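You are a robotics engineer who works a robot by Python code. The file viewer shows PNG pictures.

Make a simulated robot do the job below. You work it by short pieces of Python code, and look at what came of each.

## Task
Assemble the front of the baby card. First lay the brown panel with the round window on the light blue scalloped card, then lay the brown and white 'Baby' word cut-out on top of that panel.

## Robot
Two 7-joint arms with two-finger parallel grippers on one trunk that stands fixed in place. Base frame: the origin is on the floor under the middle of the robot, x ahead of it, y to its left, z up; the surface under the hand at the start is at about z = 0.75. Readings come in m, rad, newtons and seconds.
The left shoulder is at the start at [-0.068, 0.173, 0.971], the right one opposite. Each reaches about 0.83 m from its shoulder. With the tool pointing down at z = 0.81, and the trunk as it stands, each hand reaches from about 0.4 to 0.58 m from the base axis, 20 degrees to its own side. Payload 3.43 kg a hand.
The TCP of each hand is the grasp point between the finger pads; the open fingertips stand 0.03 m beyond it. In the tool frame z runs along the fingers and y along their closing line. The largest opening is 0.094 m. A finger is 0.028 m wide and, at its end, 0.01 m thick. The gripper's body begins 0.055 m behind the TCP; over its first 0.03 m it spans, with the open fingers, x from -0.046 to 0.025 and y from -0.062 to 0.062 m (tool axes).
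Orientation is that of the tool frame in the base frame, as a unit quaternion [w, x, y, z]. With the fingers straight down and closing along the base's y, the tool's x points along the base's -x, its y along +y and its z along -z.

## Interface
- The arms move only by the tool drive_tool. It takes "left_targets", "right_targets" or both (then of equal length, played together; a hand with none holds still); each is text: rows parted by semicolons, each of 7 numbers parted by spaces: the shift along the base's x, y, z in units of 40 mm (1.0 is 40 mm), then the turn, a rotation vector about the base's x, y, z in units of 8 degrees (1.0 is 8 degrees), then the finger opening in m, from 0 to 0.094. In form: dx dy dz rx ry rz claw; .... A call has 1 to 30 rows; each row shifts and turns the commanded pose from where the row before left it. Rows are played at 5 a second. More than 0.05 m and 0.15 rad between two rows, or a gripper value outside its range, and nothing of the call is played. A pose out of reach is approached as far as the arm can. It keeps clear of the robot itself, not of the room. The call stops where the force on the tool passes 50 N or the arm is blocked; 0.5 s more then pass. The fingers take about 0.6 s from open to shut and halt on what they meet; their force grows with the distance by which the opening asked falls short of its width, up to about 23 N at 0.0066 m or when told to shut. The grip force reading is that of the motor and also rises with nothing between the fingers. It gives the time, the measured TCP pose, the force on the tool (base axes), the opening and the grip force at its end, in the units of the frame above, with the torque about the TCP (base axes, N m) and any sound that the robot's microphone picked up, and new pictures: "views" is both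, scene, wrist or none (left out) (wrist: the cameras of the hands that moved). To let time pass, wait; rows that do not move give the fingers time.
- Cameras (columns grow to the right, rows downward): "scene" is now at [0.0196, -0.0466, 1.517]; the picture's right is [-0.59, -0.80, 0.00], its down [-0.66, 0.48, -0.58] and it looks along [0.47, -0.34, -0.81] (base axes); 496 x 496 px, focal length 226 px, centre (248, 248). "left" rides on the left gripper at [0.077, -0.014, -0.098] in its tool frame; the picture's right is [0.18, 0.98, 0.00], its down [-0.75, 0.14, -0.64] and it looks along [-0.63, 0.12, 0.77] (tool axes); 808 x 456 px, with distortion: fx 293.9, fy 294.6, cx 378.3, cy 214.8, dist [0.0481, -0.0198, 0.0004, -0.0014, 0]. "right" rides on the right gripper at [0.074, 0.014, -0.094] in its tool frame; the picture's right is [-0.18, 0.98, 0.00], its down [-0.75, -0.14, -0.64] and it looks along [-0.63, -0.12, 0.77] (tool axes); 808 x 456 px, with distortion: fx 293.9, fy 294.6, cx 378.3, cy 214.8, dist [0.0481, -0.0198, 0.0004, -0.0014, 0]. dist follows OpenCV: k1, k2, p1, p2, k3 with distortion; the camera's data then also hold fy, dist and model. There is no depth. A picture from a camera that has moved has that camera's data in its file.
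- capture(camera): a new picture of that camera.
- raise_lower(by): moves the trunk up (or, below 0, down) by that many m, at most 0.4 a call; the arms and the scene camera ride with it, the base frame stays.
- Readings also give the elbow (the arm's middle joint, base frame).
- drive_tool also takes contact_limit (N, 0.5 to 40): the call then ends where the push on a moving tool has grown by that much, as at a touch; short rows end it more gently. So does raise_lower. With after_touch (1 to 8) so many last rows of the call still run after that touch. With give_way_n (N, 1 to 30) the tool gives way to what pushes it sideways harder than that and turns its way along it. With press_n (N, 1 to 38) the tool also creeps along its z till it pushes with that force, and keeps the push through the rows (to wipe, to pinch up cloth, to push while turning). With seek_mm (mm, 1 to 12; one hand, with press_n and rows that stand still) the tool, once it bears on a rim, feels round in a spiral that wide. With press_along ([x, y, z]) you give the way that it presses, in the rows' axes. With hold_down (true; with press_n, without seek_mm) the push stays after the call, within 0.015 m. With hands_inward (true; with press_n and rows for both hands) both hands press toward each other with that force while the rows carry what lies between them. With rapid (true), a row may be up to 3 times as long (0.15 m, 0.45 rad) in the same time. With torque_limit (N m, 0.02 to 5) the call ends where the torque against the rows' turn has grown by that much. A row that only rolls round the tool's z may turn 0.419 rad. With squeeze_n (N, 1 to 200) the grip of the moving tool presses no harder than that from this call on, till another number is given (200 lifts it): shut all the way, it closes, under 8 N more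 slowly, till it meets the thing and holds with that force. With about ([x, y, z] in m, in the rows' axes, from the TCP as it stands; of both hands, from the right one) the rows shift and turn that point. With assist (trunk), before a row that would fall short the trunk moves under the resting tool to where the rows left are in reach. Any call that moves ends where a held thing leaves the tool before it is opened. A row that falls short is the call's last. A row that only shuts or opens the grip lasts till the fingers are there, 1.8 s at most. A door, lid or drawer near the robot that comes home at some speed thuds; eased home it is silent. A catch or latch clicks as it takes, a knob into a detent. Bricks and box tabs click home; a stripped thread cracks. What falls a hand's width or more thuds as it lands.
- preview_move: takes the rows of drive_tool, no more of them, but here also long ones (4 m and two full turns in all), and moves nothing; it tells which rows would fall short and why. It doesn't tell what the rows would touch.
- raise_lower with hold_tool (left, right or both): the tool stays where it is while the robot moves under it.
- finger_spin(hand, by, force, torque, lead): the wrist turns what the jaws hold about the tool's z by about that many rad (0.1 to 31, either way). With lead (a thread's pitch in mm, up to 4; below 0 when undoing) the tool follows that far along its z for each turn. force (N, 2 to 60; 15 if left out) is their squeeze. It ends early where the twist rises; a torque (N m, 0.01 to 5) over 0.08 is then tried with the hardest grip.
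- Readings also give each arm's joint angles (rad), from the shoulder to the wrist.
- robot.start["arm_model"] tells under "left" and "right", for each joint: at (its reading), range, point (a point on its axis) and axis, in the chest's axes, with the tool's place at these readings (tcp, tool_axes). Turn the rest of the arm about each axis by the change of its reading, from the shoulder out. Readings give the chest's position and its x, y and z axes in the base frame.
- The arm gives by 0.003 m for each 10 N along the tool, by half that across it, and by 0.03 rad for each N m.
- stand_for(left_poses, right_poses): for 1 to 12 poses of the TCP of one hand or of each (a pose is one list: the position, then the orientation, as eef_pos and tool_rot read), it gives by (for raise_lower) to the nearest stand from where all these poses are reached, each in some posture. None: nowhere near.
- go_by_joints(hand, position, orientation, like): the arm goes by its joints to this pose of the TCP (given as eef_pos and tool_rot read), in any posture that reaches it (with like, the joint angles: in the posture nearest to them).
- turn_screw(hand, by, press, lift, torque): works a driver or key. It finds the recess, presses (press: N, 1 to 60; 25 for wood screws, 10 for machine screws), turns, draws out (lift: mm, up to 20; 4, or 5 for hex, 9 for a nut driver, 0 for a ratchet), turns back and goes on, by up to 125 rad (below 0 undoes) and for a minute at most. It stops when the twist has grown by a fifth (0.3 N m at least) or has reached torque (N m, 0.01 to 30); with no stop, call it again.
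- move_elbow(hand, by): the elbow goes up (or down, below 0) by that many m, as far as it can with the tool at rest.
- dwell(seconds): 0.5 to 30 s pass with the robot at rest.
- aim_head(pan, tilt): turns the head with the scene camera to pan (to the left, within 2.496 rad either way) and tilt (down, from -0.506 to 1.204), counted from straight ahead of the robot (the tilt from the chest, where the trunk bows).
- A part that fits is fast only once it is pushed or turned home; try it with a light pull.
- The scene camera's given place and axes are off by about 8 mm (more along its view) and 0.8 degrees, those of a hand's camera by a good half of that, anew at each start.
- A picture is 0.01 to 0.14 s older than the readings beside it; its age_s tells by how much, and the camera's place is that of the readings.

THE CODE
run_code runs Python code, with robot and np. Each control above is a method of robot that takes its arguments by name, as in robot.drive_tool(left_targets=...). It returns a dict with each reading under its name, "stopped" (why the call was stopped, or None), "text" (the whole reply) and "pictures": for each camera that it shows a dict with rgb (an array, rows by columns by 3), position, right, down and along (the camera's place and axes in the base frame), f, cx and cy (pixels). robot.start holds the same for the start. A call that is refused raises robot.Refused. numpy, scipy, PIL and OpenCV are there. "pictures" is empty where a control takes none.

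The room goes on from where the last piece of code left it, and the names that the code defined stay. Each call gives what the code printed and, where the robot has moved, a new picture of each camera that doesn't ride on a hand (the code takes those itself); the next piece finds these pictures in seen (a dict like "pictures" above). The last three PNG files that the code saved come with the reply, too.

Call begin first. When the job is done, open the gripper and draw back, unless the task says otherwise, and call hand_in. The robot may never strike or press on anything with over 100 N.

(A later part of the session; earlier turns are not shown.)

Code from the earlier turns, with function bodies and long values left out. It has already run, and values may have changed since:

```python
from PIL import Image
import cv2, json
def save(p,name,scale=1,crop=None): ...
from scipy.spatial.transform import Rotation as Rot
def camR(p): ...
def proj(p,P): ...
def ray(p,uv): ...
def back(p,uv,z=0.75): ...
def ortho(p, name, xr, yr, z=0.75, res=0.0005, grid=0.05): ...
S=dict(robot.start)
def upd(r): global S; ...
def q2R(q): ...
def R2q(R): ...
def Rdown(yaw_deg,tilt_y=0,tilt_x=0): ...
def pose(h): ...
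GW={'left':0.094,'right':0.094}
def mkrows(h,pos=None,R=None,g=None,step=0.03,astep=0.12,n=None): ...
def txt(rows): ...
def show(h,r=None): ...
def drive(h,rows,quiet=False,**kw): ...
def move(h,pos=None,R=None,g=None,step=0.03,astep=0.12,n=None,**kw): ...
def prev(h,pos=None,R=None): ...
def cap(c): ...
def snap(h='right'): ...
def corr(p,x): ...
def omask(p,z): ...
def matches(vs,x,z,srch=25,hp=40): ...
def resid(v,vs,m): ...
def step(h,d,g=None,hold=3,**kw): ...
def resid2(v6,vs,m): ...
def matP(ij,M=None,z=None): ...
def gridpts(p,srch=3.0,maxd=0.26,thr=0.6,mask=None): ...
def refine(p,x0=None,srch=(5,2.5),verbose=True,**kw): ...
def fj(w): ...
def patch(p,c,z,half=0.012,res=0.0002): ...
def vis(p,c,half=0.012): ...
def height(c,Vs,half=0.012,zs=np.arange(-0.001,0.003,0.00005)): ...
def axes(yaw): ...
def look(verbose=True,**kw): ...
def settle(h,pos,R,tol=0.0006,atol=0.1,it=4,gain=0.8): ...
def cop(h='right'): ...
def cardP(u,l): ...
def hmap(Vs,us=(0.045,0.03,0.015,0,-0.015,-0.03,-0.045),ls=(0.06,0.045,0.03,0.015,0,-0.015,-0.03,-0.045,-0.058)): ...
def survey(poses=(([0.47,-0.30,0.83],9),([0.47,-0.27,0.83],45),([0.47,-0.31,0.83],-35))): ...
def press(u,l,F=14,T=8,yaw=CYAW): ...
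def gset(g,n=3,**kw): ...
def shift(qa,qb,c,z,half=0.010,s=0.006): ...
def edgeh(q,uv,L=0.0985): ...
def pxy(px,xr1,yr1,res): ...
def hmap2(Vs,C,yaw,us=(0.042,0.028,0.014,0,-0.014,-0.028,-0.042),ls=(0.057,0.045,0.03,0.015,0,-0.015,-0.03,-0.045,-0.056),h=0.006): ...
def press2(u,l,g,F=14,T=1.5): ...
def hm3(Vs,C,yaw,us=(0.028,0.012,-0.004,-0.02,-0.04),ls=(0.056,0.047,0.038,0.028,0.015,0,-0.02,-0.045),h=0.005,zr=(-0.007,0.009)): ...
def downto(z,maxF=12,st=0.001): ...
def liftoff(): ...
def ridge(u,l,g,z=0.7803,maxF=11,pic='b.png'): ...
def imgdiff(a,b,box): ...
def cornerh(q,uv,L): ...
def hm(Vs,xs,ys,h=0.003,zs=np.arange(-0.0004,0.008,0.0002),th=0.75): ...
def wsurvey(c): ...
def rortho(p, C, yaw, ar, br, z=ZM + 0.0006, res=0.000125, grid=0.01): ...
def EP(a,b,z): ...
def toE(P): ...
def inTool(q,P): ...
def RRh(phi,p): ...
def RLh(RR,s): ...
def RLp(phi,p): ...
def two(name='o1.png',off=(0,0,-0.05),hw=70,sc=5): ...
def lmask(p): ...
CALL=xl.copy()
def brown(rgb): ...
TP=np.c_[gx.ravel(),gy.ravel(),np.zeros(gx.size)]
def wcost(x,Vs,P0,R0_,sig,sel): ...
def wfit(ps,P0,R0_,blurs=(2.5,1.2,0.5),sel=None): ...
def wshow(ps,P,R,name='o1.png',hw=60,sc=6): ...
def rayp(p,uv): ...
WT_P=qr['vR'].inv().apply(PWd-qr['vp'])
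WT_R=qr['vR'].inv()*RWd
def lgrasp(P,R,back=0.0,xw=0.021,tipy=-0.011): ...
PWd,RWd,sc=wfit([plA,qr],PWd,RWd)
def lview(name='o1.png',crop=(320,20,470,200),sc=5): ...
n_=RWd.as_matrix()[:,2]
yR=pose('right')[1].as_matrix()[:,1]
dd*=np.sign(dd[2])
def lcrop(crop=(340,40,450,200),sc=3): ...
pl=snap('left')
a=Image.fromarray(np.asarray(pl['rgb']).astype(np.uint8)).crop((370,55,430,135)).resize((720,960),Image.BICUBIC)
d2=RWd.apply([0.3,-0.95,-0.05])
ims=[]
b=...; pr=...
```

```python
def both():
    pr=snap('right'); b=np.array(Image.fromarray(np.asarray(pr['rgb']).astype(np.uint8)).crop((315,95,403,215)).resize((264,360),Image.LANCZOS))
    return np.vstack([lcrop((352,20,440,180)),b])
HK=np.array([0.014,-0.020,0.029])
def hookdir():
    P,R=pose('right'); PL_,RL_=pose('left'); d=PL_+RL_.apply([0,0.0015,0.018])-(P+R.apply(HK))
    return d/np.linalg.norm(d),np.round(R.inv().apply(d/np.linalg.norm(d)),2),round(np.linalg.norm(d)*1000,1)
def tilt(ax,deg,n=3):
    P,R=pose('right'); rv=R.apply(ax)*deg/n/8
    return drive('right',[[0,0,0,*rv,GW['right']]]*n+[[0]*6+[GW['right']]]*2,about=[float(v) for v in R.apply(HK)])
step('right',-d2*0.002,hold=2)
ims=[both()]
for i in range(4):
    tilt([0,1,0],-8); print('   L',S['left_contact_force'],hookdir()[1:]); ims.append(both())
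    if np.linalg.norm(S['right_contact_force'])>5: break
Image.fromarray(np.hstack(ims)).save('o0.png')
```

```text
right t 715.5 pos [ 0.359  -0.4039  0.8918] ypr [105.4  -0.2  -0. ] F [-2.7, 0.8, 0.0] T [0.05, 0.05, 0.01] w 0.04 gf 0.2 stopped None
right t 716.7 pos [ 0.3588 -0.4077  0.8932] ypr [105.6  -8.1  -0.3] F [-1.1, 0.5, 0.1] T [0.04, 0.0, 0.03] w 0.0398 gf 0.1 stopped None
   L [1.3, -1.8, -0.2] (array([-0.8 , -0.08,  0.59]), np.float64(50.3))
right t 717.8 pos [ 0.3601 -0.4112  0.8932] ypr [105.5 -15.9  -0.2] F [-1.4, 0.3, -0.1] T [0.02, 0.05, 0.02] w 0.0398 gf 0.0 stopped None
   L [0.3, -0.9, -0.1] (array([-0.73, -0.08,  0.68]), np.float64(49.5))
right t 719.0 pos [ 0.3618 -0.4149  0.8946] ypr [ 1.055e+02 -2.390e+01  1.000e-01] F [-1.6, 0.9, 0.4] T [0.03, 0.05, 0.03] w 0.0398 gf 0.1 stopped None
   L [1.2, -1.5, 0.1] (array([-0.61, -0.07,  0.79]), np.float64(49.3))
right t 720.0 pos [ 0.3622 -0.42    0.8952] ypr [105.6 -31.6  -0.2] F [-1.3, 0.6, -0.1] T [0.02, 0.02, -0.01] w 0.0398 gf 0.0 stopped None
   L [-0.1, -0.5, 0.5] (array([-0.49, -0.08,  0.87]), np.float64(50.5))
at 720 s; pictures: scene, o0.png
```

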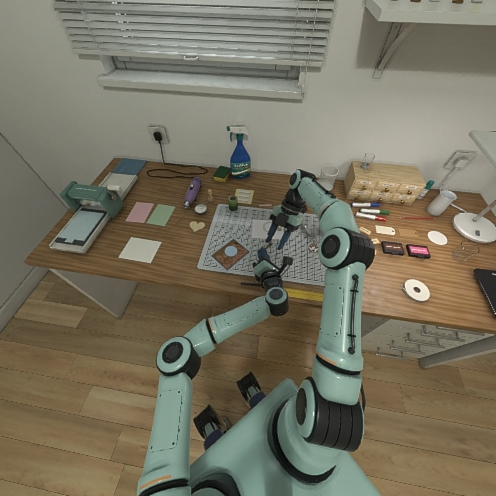

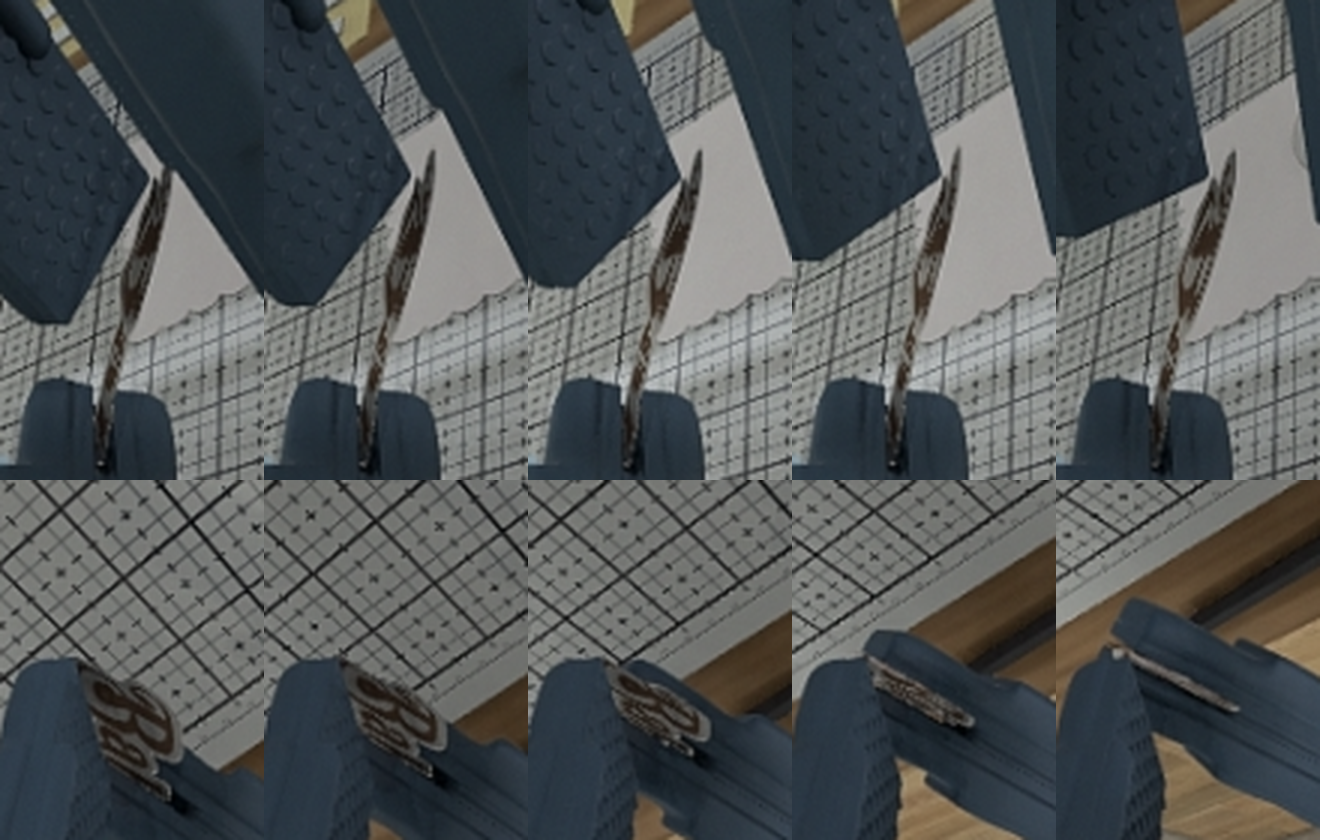

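```python
ims=[]
for i in range(5):
    step('right',-hookdir()[0]*0.002,hold=2); print('   L',S['left_contact_force'],hookdir()[1:]); ims.append(both())
    if np.linalg.norm(S['right_contact_force'])>4: break
Image.fromarray(np.hstack(ims)).save('o0.png')
```

```text
right t 720.7 pos [ 0.3621 -0.4201  0.894 ] ypr [105.6 -31.9   0. ] F [-1.5, 2.5, -0.7] T [0.11, 0.08, 0.08] w 0.0398 gf 0.0 stopped None
   L [1.6, -2.6, 0.6] (array([-0.5 , -0.09,  0.86]), np.float64(49.0))
right t 721.5 pos [ 0.3643 -0.4216  0.8938] ypr [ 1.054e+02 -3.230e+01  1.000e-01] F [-2.7, 4.6, -0.4] T [0.14, 0.08, 0.1] w 0.0398 gf 0.0 stopped None
   L [2.5, -4.0, 1.6] (array([-0.52, -0.04,  0.86]), np.float64(49.2))
at 721 s; pictures: scene, o0.png
```

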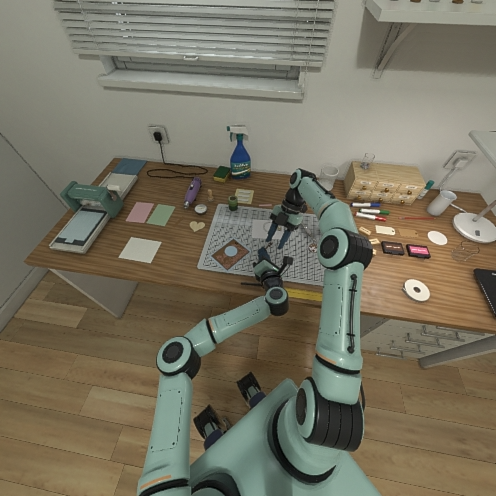

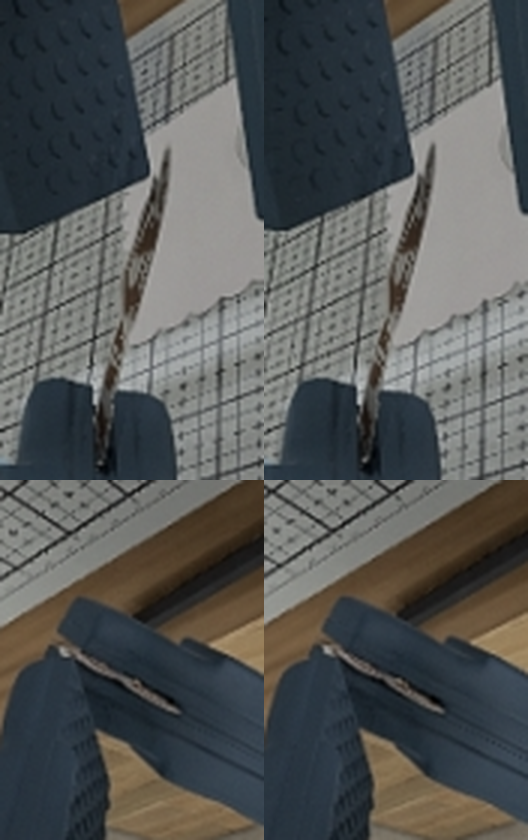

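```python
step('right',hookdir()[0]*0.003,hold=2)
ims=[both()]
for i in range(3):
    P,R=pose('right'); ax=-R.inv().apply(hookdir()[0])
    tilt(ax,7); print('   L',S['left_contact_force'],hookdir()[1:],np.round(pose('right')[1].inv().apply(n_),2)); ims.append(both())
    if np.linalg.norm(S['right_contact_force'])>5: break
Image.fromarray(np.hstack(ims)).save('o0.png')
```

```text
right t 722.1 pos [ 0.3635 -0.4211  0.8951] ypr [105.2 -32.    0. ] F [-1.3, 2.0, -0.4] T [0.07, 0.07, 0.03] w 0.0398 gf 0.1 stopped None
right t 723.6 pos [ 0.3601 -0.4227  0.8934] ypr [112.2 -31.   -7.2] F [-0.7, 1.7, -1.4] T [0.08, 0.07, 0.05] w 0.0405 gf 0.0 stopped None
   L [1.6, -2.4, 1.2] (array([-0.5 , -0.08,  0.86]), np.float64(51.7)) [-0.61 -0.69 -0.39]
right t 724.6 pos [ 0.3574 -0.423   0.8896] ypr [119.  -29.2 -13.9] F [-0.9, 0.7, 0.0] T [0.04, 0.01, 0.04] w 0.0405 gf 0.0 stopped None
   L [0.9, -0.8, 0.5] (array([-0.51, -0.09,  0.86]), np.float64(50.1)) [-0.53 -0.77 -0.36]
right t 725.7 pos [ 0.3563 -0.4252  0.8866] ypr [125.5 -27.  -20.2] F [-1.7, 2.0, -0.5] T [0.06, 0.05, 0.06] w 0.0405 gf 0.0 stopped None
   L [0.4, -1.6, 0.6] (array([-0.51, -0.09,  0.85]), np.float64(49.9)) [-0.44 -0.84 -0.32]
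at 726 s; pictures: scene, o0.png
```

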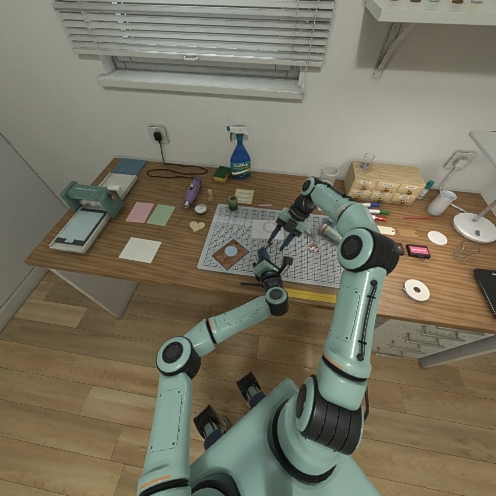

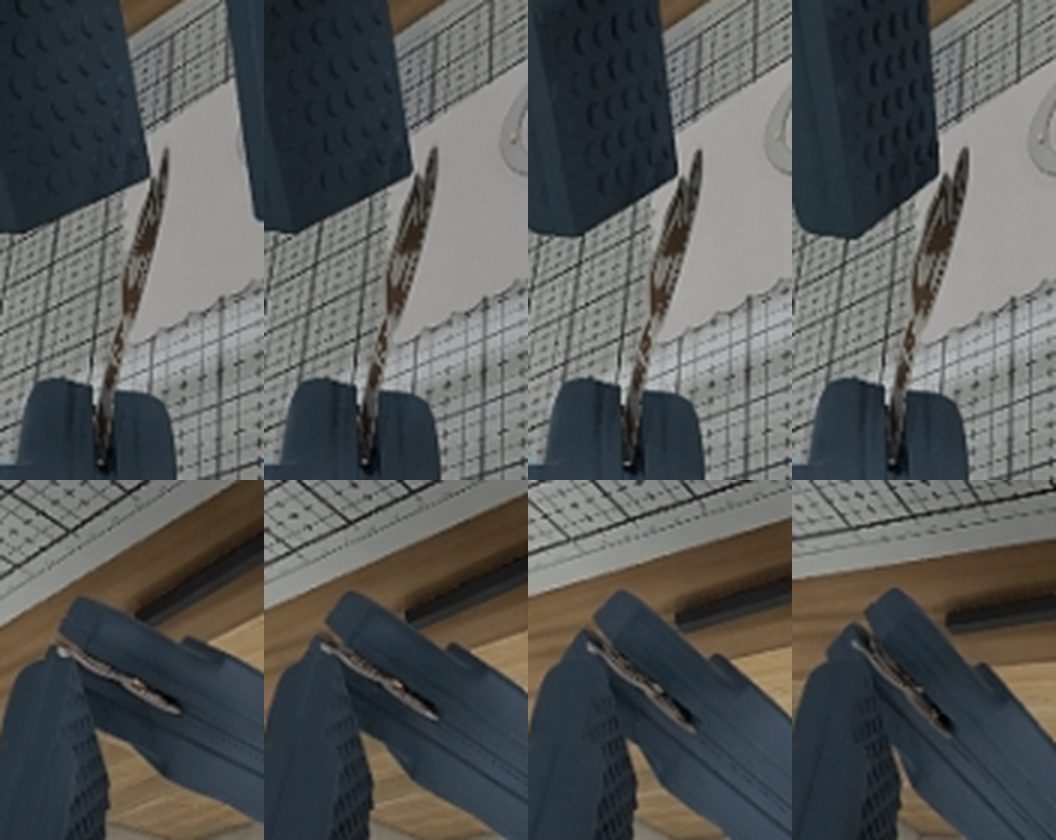

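```python
print(S['right_joint angles'])
ims=[]
for i in range(5):
    step('right',-hookdir()[0]*0.002,hold=2); print('   L',S['left_contact_force'],hookdir()[1:]); ims.append(both())
    if np.linalg.norm(S['right_contact_force'])>5.5: break
Image.fromarray(np.hstack(ims)).save('o0.png')
r=upd(robot.dwell(seconds=3)); print({k:v for k,v in r.items() if 'force' in k or 'torque' in k})
pl=snap('left'); pr=snap('right')
a=Image.fromarray(np.asarray(pl['rgb']).astype(np.uint8)).crop((370,55,430,135)).resize((720,960),Image.BICUBIC)
b=Image.fromarray(np.asarray(pr['rgb']).astype(np.uint8)).crop((315,125,385,205)).resize((840,960),Image.BICUBIC)
Image.fromarray(np.clip(np.hstack([np.array(a),np.array(b)])*1.6,0,255).astype(np.uint8)).save('o1.png')
```

```text
[0.925, 0.559, 0.515, 1.133, 0.028, 1.464, -2.67]
right t 726.4 pos [ 0.3548 -0.4266  0.8888] ypr [125.6 -27.  -20.4] F [-2.3, 4.4, -1.6] T [0.09, 0.08, 0.14] w 0.0405 gf 0.2 stopped None
   L [1.4, -3.5, 1.0] (array([-0.5 , -0.07,  0.87]), np.float64(50.4))
right t 727.1 pos [ 0.3557 -0.4278  0.8881] ypr [125.7 -27.3 -20.4] F [-1.5, 6.5, -2.0] T [0.1, 0.06, 0.17] w 0.0402 gf 0.1 stopped None
   L [1.7, -5.1, 2.0] (array([-0.52, -0.06,  0.85]), np.float64(50.7))
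{'left_contact_force': [3.2, -5.4, 1.9], 'left_mean force': [1.9, -5.0, 1.97], 'left_torque': [-0.02, -0.01, -0.04], 'left_grasp_force': 7.1, 'right_contact_force': [-2.4, 5.7, -2.1], 'right_mean force': [-1.92, 5.23, -2.02], 'right_torque': [0.1, 0.1, 0.14], 'right_grasp_force': 0.1}
at 730 s; pictures: scene, o0.png, o1.png
```

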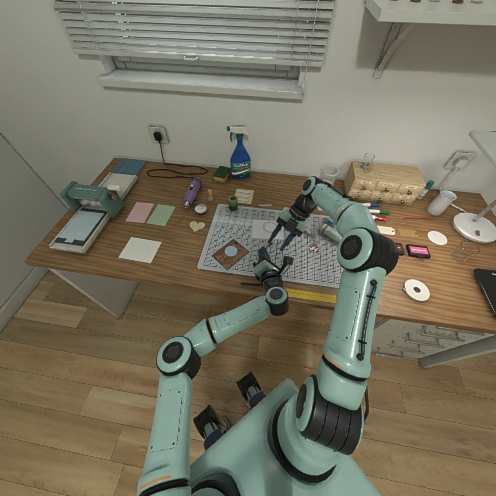

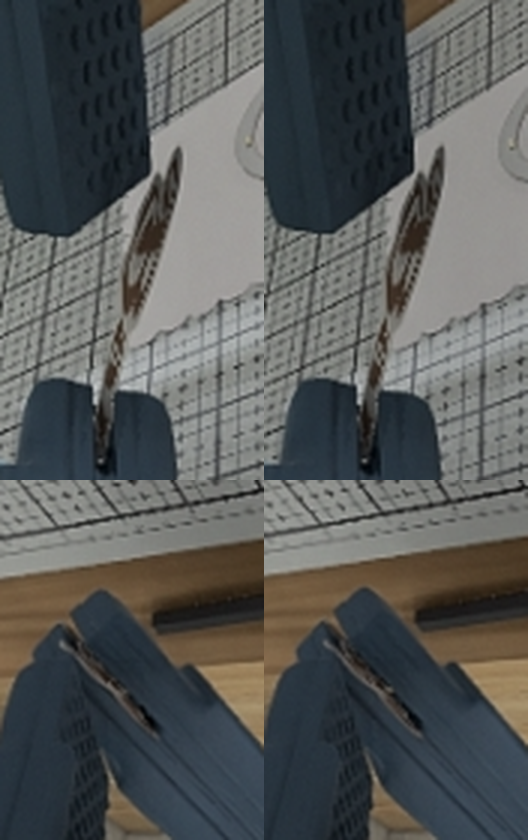

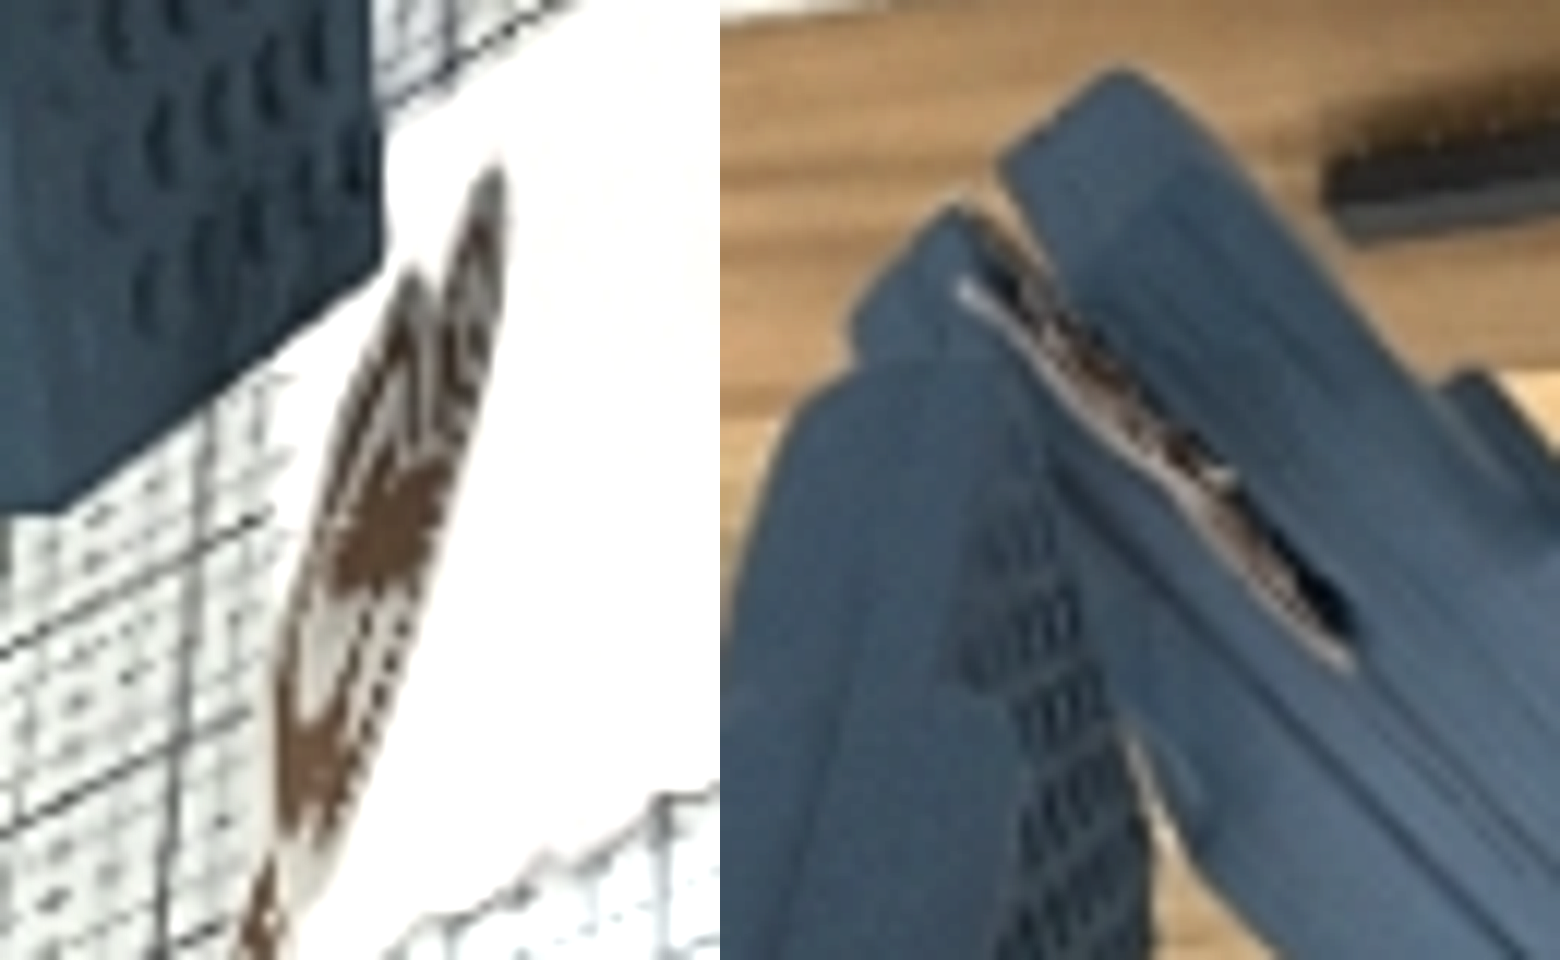

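```python
def wF():
    P,R=pose('left'); M=R.as_matrix(); F=(np.array(S['right_contact_force'])-np.array(S['left_contact_force']))/2
    Pr,Rr=pose('right'); hk=R.inv().apply(Pr+Rr.apply(HK)-P)
    return 'F(wx,wy,n)',np.round([-F@M[:,0],-F@M[:,2],-F@M[:,1]],1),'hook in L',np.round(hk*1000,1)
ims=[]; print(wF())
for i in range(6):
    step('right',hookdir()[0]*0.0017,hold=2,quiet=True); print(wF()); ims.append(both())
    if wF()[1][0]<-2.0: break
Image.fromarray(np.hstack(ims)).save('o0.png')
```

```text
('F(wx,wy,n)', array([ 4.8,  4.4, -0. ]), 'hook in L', array([45.5,  2.2, 40.1]))
('F(wx,wy,n)', array([ 3.3,  3. , -0. ]), 'hook in L', array([45.2,  2.2, 39.9]))
('F(wx,wy,n)', array([2. , 2.3, 0. ]), 'hook in L', array([47.8,  1.8, 38.2]))
('F(wx,wy,n)', array([0.6, 1.6, 0.9]), 'hook in L', array([45.2,  1.6, 38.6]))
('F(wx,wy,n)', array([-1. ,  0.3, -0.4]), 'hook in L', array([45.4,  2.9, 37.5]))
('F(wx,wy,n)', array([-2.4, -0.8, -0.5]), 'hook in L', array([45.2,  2.4, 37.4]))
at 734 s; pictures: scene, o0.png
```

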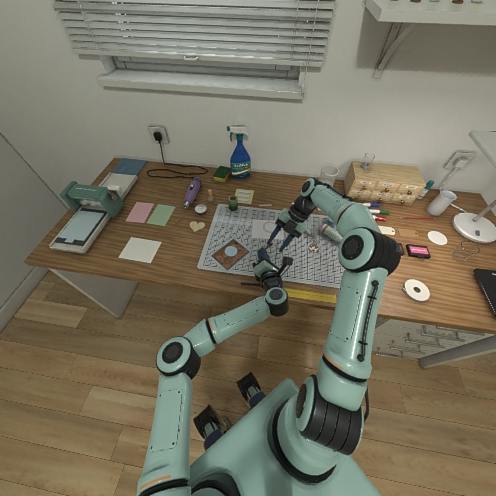

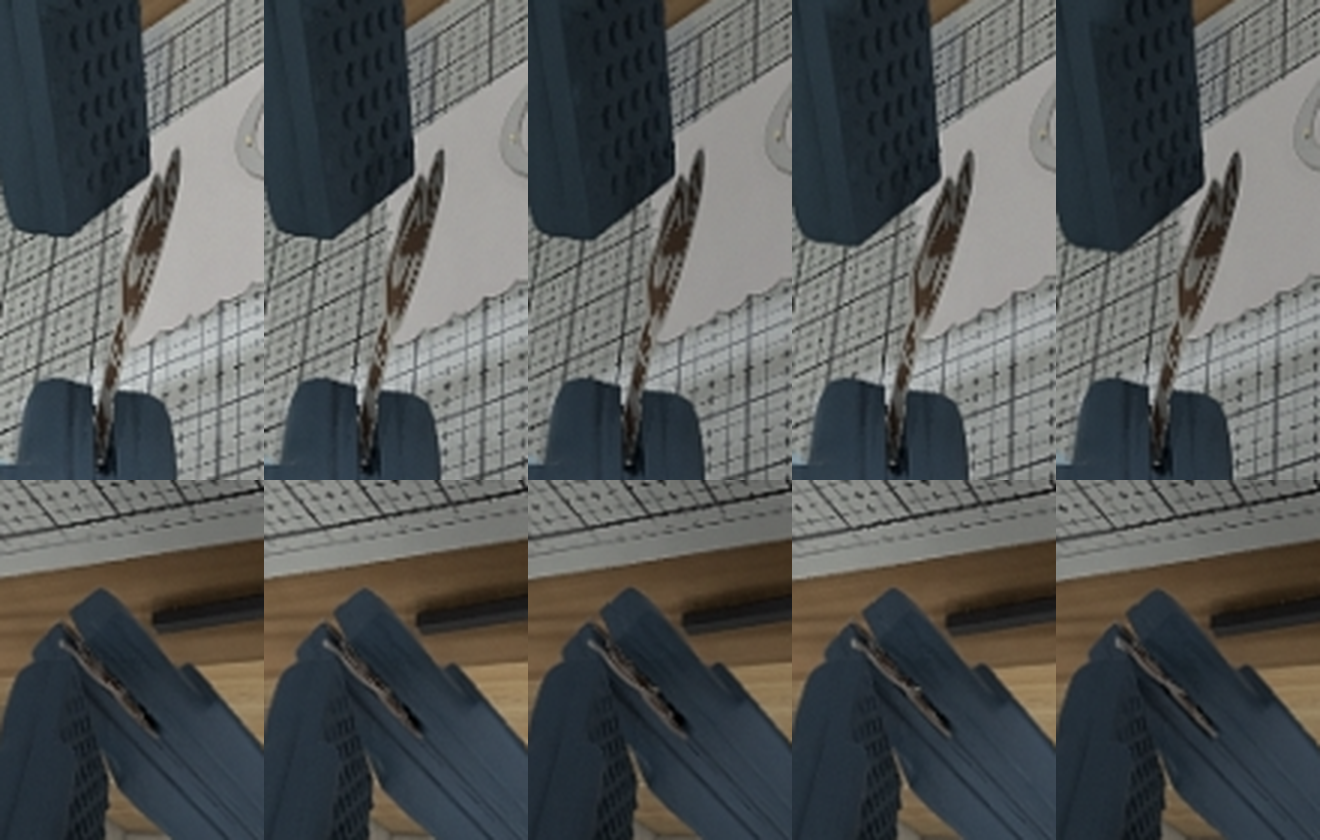

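```python
step('right',-hookdir()[0]*0.0025,hold=2,quiet=True); print(wF())
drive('left',[[0]*6+[0.0]]*4,squeeze_n=20)
ims=[]; Fm=0
for i in range(12):
    step('right',-hookdir()[0]*0.002,hold=2,quiet=True); f=wF(); print(f,S['left_gripper_width'],S['left_grasp_force']); ims.append(both())
    F=np.linalg.norm(f[1]); 
    if F>13 or (Fm>5 and F<Fm*0.5): break
    Fm=max(Fm,F)
Image.fromarray(np.hstack(ims[-6:])).save('o0.png')
```

```text
('F(wx,wy,n)', array([-0.5,  0.5,  0.2]), 'hook in L', array([45.1,  2.7, 38.7]))
left t 735.2 pos [ 0.3582 -0.3582  0.8452] ypr [ 75.3  39.7 -70.2] F [0.0, -0.2, -0.2] T [0.07, 0.0, 0.02] w 0.0016 gf 23.1 stopped None
('F(wx,wy,n)', array([2.2, 2. , 0.4]), 'hook in L', array([46.2,  2.3, 37.1])) 0.0016 23.2
('F(wx,wy,n)', array([ 2.7,  2.6, -0.3]), 'hook in L', array([46.4,  1.6, 37.8])) 0.0016 23.1
('F(wx,wy,n)', array([ 3.8,  3.6, -0.4]), 'hook in L', array([45.9,  2.1, 40. ])) 0.0016 22.9
('F(wx,wy,n)', array([5.5, 4.9, 0.5]), 'hook in L', array([46.7,  2.1, 39. ])) 0.0016 23.3
('F(wx,wy,n)', array([0.4, 0.2, 0.4]), 'hook in L', array([53.7,  0.7, 42.4])) 0.0016 23.4
at 739 s; pictures: scene, o0.png
```

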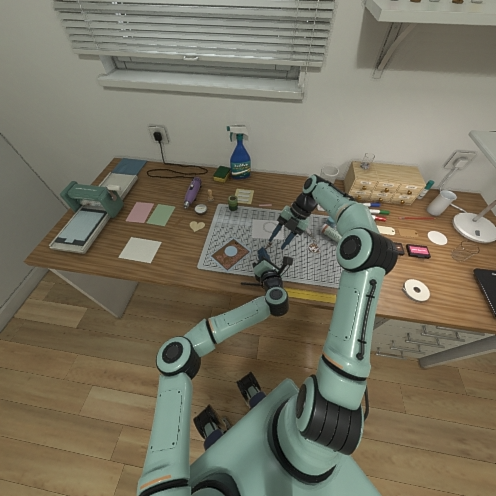

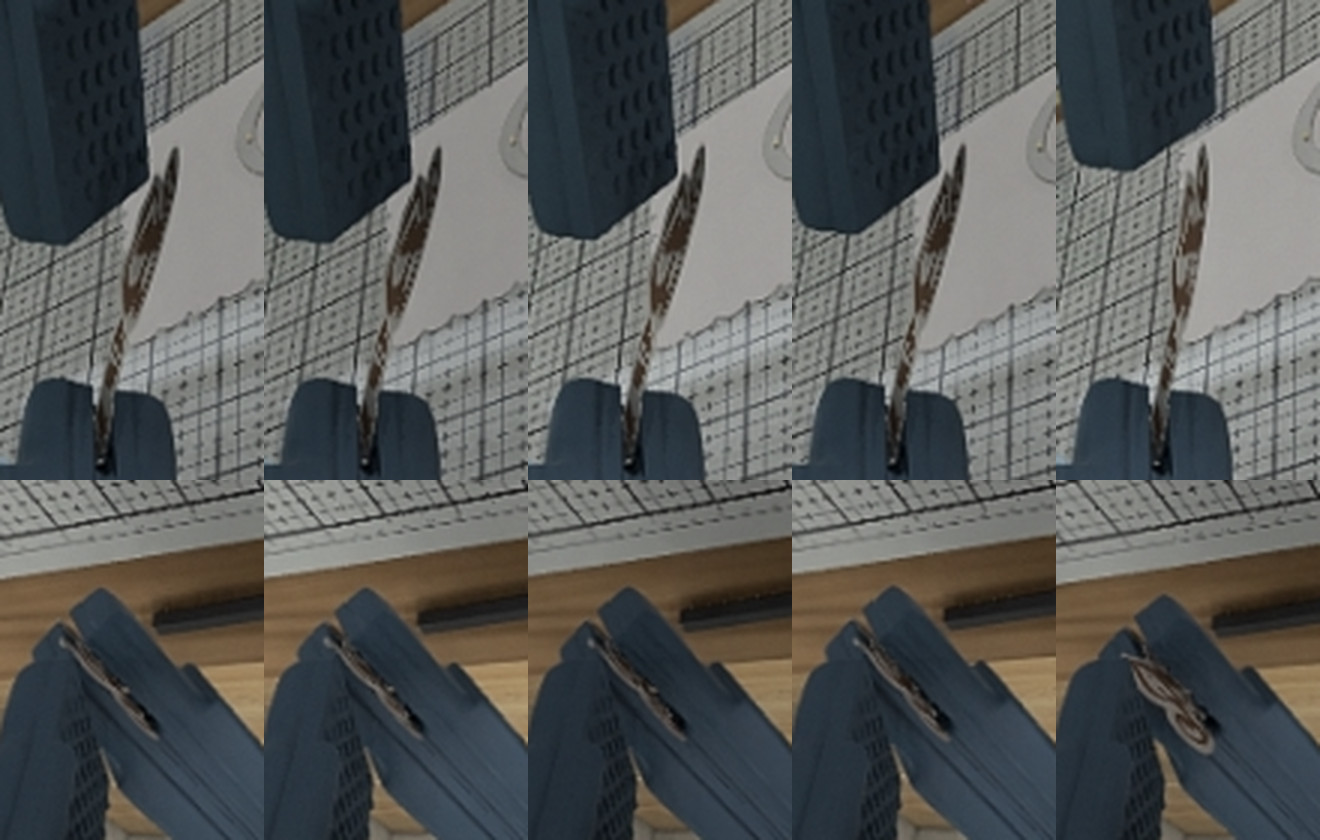

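```python
step('right',-hookdir()[0]*0.03,hold=1)
drive('left',[[0]*6+[0.0]]*3,squeeze_n=8)
move('right',[0.40,-0.45,0.96],Rdown(110),g=0.04,step=0.015,astep=0.09); print(S['right_joint angles'])
RL2=RLp(-70,10); PL2=np.array([0.355,-0.36,0.84])
prev('left',PL2,RL2)
move('left',PL2,RL2,step=0.01,astep=0.08); step('left',[0,0,0],hold=2); print(S['left_joint angles'])
pl=snap('left'); pr=snap('right'); save(pl,'l.png',2); save(pr,'r.png',2)
```

```text
right t 739.5 pos [ 0.3617 -0.4571  0.9047] ypr [125.3 -26.9 -20.4] F [0.4, 0.3, -0.1] T [0.0, -0.01, 0.0] w 0.0401 gf 0.0 stopped None
left t 740.1 pos [ 0.3573 -0.3589  0.8444] ypr [ 75.4  39.7 -70.2] F [0.2, 0.1, 0.5] T [-0.04, -0.03, 0.02] w 0.0017 gf 6.7 stopped None
right t 742.0 pos [ 0.4019 -0.4522  0.9613] ypr [110.1   0.   -0.2] F [-0.5, -0.4, -0.4] T [-0.03, 0.02, -0.02] w 0.0401 gf 0.1 stopped None
[0.555, 0.463, 0.326, 0.983, -0.429, 1.454, -2.236]
every row is in reach
left t 745.1 pos [ 0.3546 -0.3597  0.8411] ypr [109.2  80.1  -1.2] F [0.2, 0.5, -0.8] T [0.02, -0.05, 0.03] w 0.0017 gf 6.5 stopped None
left t 745.7 pos [ 0.3547 -0.3597  0.8412] ypr [108.7  80.   -1.5] F [0.2, 0.5, -0.4] T [0.0, -0.01, 0.03] w 0.0017 gf 7.0 stopped None
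[0.033, 1.801, 1.372, 1.501, 0.426, -0.408, 0.74]
at 746 s; pictures: scene, l.png, r.png
```

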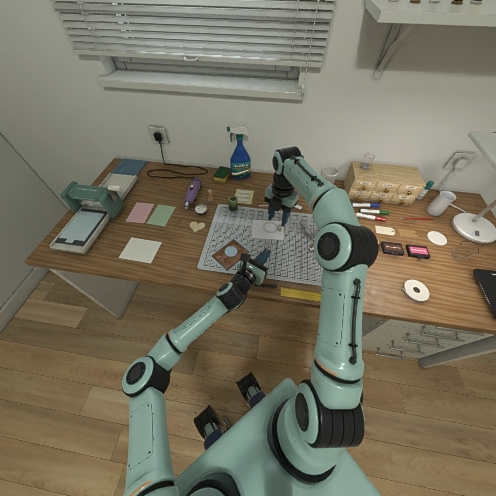

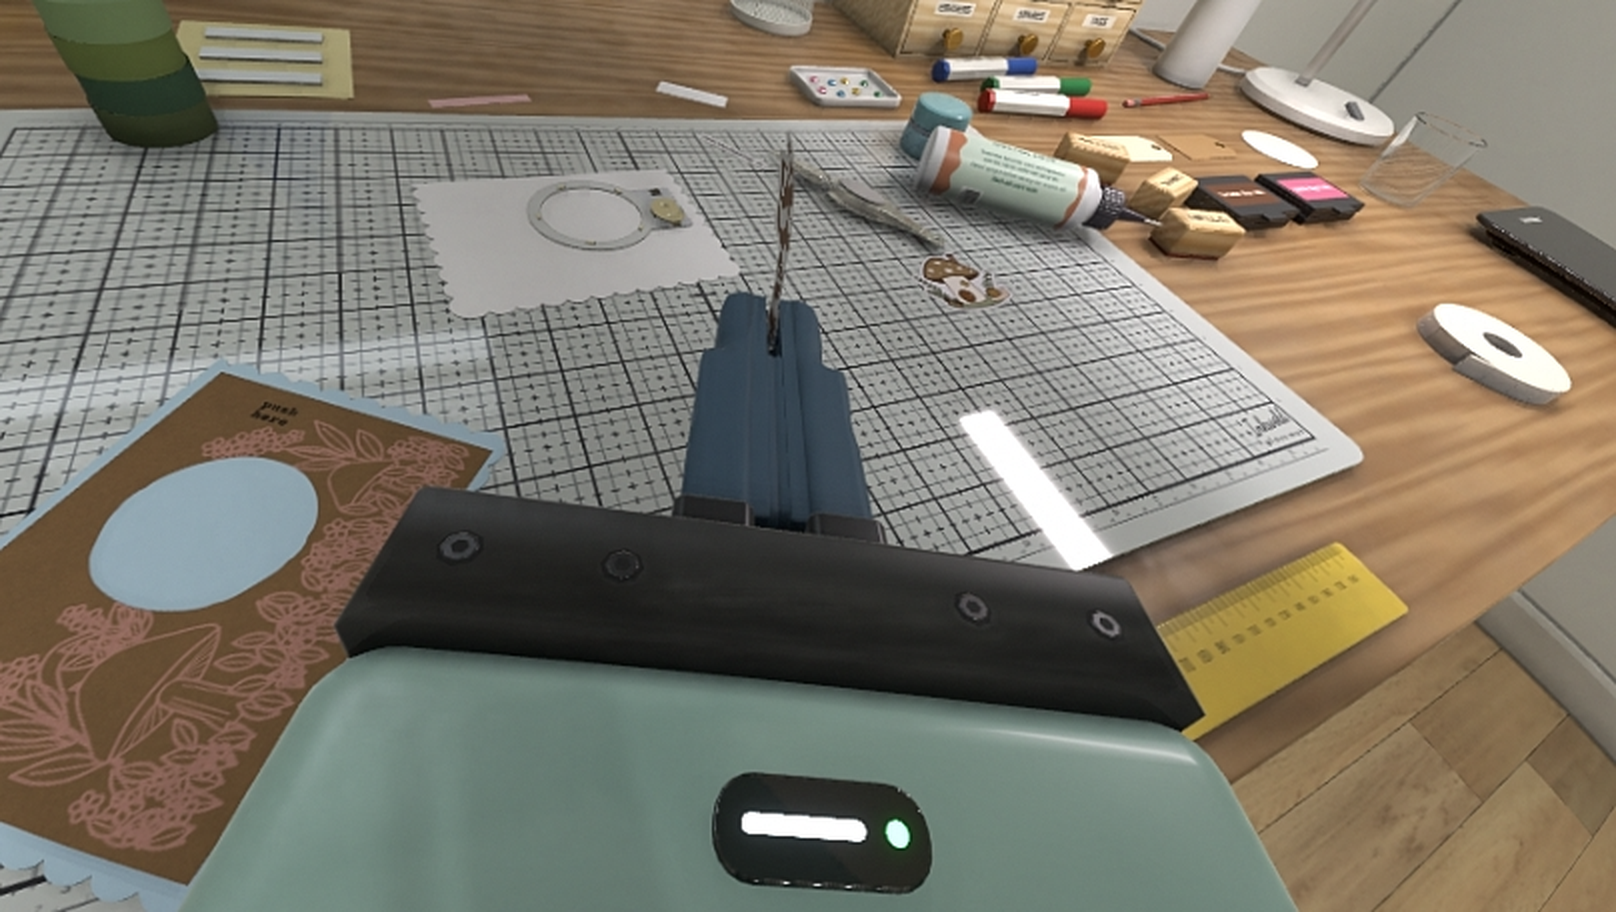

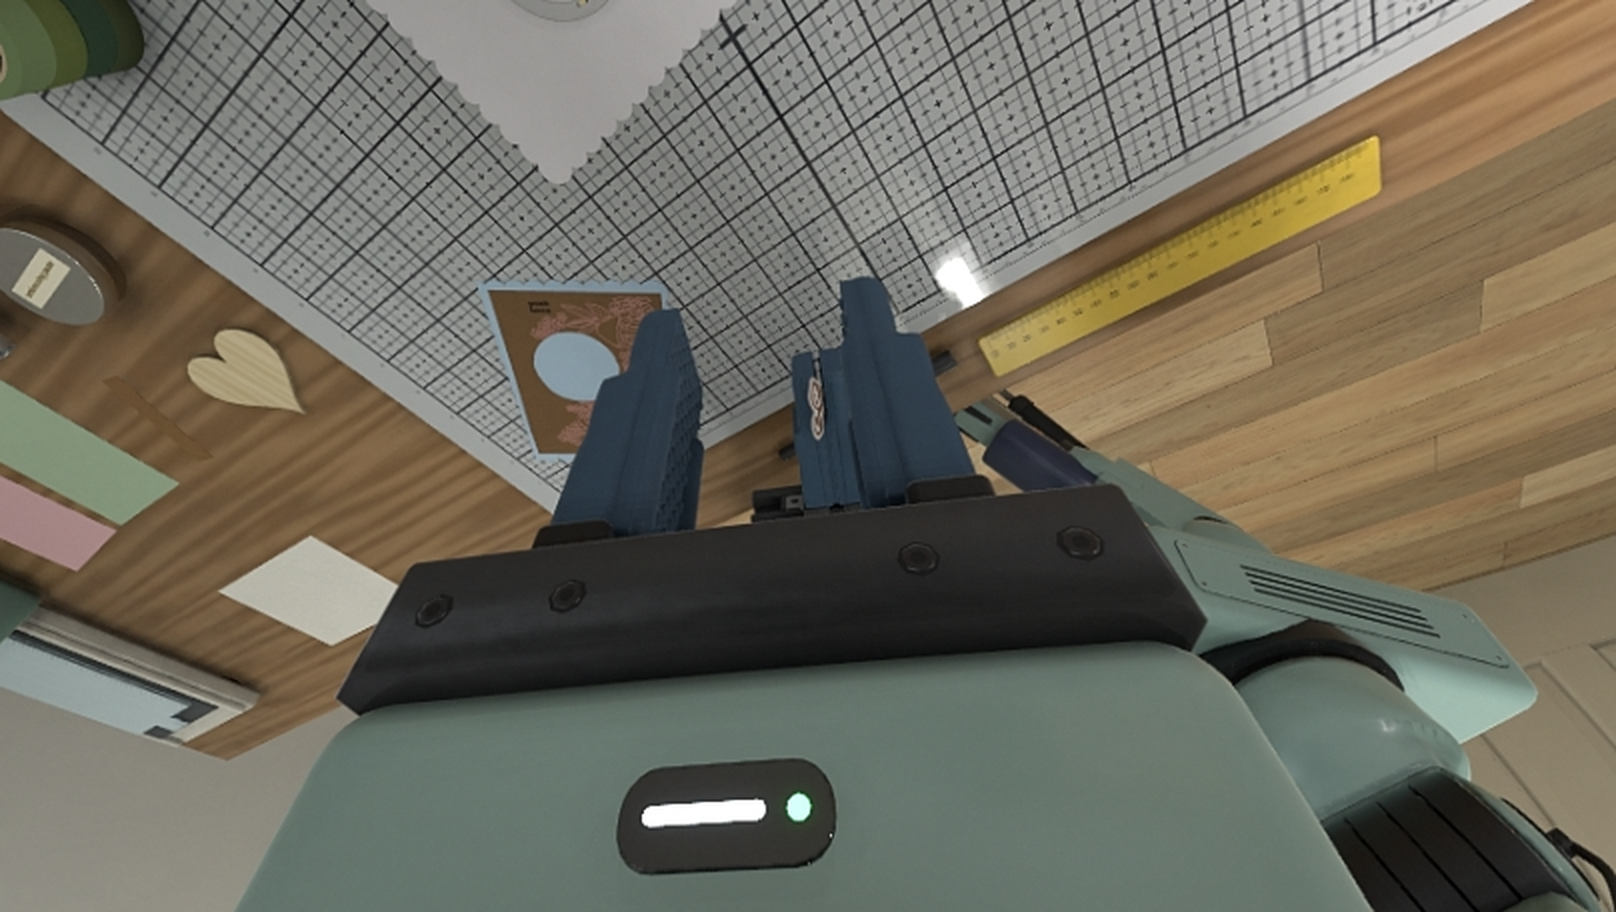

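```python
P,R=pose('left'); M=R.as_matrix()
RWg=Rot.from_matrix(np.stack([-M[:,0],-M[:,2],-M[:,1]],1))*Rot.from_euler('z',12,degrees=True)
PWg=P+R.apply([0.021,0.0015,0.024]); print(PWg,RWg.as_matrix().T.round(2))
nW=RWg.as_matrix()[:,2]
move('right',PWg+nW*0.075+[0,0,0.10],Rdown(110),g=0.01,quiet=True)
move('right',PWg+nW*0.075+[0,0,0.035],Rdown(120),g=0.01,step=0.015); step('right',[0,0,0],hold=2,quiet=True)
qr1=look(); save(qr1,'r.png',2)
plc=corr(snap('left'),CALL)
PWd,RWd,sc=wfit([qr1],PWg,RWg,sel=TP[:,0]<0.006); print(sc,PWd,RWd.as_matrix().T.round(2))
wshow([plc,qr1],PWd,RWd)
```

```text
[ 0.3625932  -0.38585511  0.8577184 ] [[-0.12  0.35 -0.93]
 [-0.32  0.87  0.37]
 [ 0.94  0.34  0.  ]]
right t 748.5 pos [ 0.4323 -0.3612  0.8929] ypr [119.9  -0.3   0.2] F [0.5, 0.9, 0.1] T [-0.03, -0.04, 0.01] w 0.01 gf 0.0 stopped None
9 med px 0.03 [  9.1   0.3 -12.8   8.2   0.4  -9.2]
visual tcp [ 0.4318 -0.3612  0.8917] tip [ 0.4317 -0.3612  0.8614] [ 1.1993e+02 -6.0000e-02  2.7000e-01]
0.5259986 [ 0.35648767 -0.4009178   0.86514131] [[ 0.63 -0.07  0.77]
 [-0.01  0.99  0.1 ]
 [-0.77 -0.07  0.63]]
at 749 s; pictures: scene, r.png, o1.png
```

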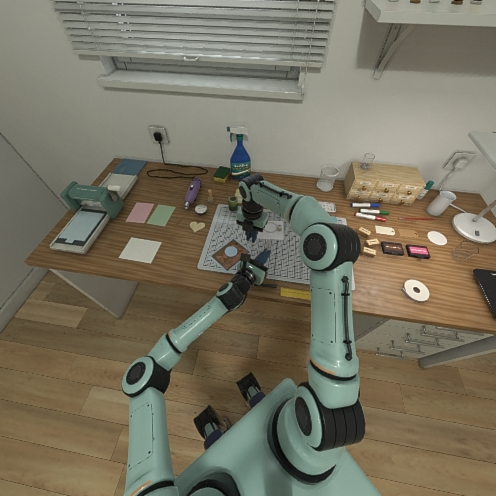

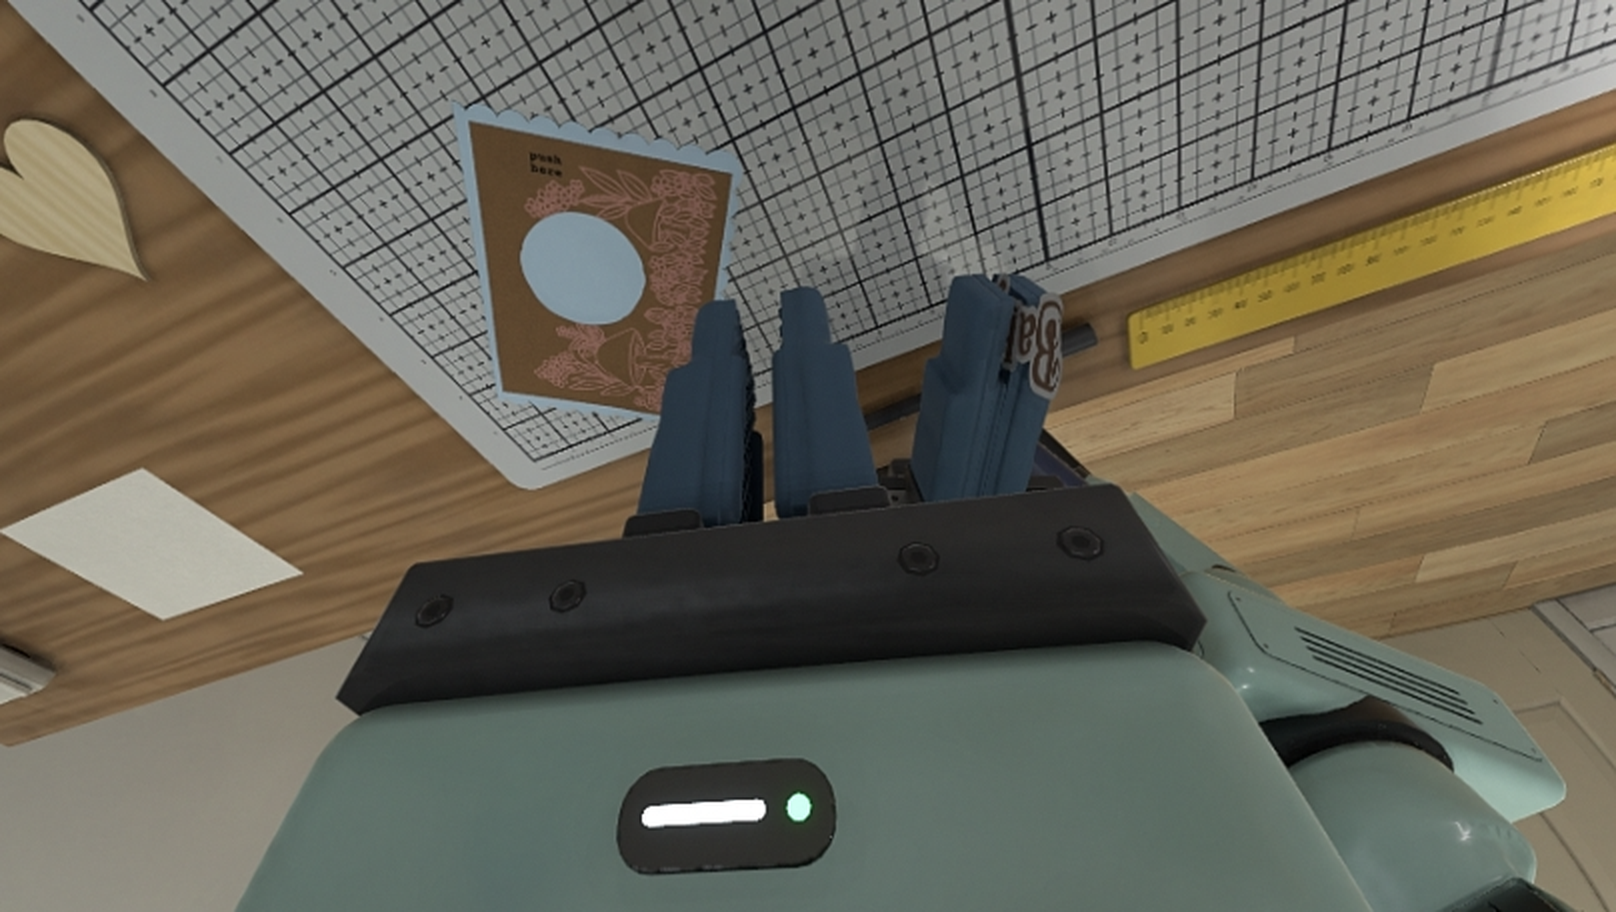

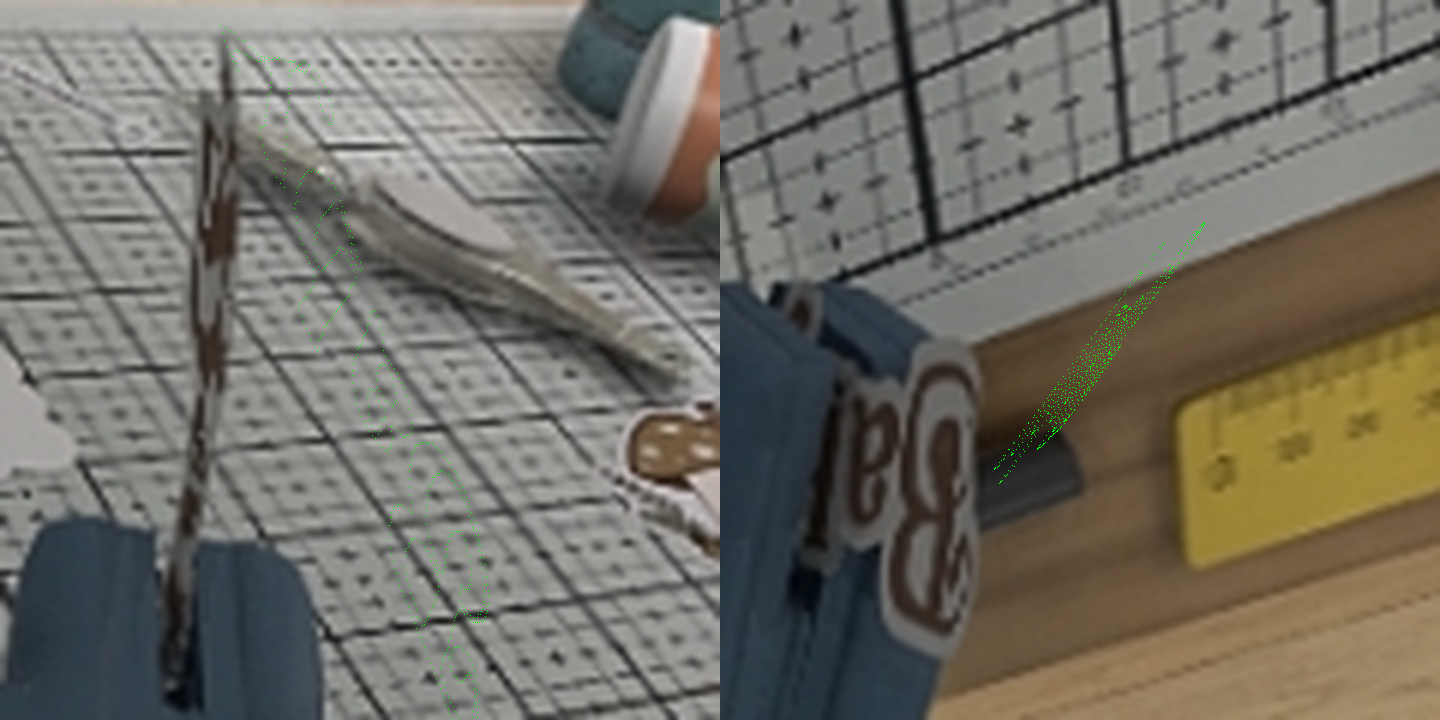

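```python
move('right',[0.44,-0.42,0.97],Rdown(60),g=0.094,quiet=True)
RL3=RL2*Rot.from_euler('z',90,degrees=True); print(RL3.as_matrix().T.round(2))
PL3=np.array([0.365,-0.36,0.85])
move('left',PL3,RL3,step=0.01,astep=0.09); step('left',[0,0,0],hold=2,quiet=True)
P,R=pose('left'); M=R.as_matrix()
RWg=Rot.from_matrix(np.stack([-M[:,0],-M[:,2],-M[:,1]],1))*Rot.from_euler('z',12,degrees=True)
PWg=P+R.apply([0.021,0.0015,0.024]); print(PWg)
Bc=PWg+RWg.apply([-0.015,0,0])
VV=[]
for yaw,off in ((110,(0.0,-0.02)),(60,(-0.01,-0.02))):
    move('right',Bc+[off[0],off[1],0.075],Rdown(yaw),g=0.094,step=0.02,quiet=True); step('right',[0,0,0],hold=2,quiet=True)
    VV.append(look())
def plane_img(p,P,R,xr=(-0.04,0.04),yr=(-0.025,0.025),h=0,res=0.000125):
    X,Y=np.meshgrid(np.arange(*xr,res),np.arange(yr[1],yr[0],-res)); uv=proj(p,P+R.apply(np.c_[X.ravel(),Y.ravel(),np.full(X.size,h)])).reshape(*X.shape,2).astype(np.float32)
    return cv2.remap(np.asarray(p['rgb']).astype(np.uint8),uv[...,0],uv[...,1],cv2.INTER_CUBIC)
Image.fromarray(np.vstack([plane_img(p,PWg,RWg) for p in VV])).save('o0.png')
```

```text
[[-0.94 -0.34  0.  ]
 [-0.06  0.16 -0.98]
 [ 0.34 -0.93 -0.17]]
left t 755.9 pos [ 0.365  -0.3593  0.8498] ypr [ 20.3   0.1 -79.7] F [-0.6, -0.3, -0.2] T [-0.01, 0.02, -0.01] w 0.0017 gf 7.3 stopped None
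[ 0.35348376 -0.38858045  0.84417162]
Traceback (most recent call last):
  File "code136", line 12, in <module>
    VV.append(look())
              ~~~~^^
  File "code14", line 8, in look
    p=snap(); x,G=refine(p,verbose=verbose,**kw); p['x']=x
                  ~~~~~~^^^^^^^^^^^^^^^^^^^^^^^^
  File "code10", line 38, in refine
    sol=least_squares(f,x,loss='cauchy',f_scale=0.4,x_scale=0.001); x=sol.x
  File "code10", line 37, in <lambda>
    f=lambda x:(proj(corr(p,x),matP(G[:,:2]))-G[:,2:4]).ravel()
                                    ~^^^^^^
IndexError: too many indices for array: array is 1-dimensional, but 2 were indexed
at 759 s; pictures: scene
```

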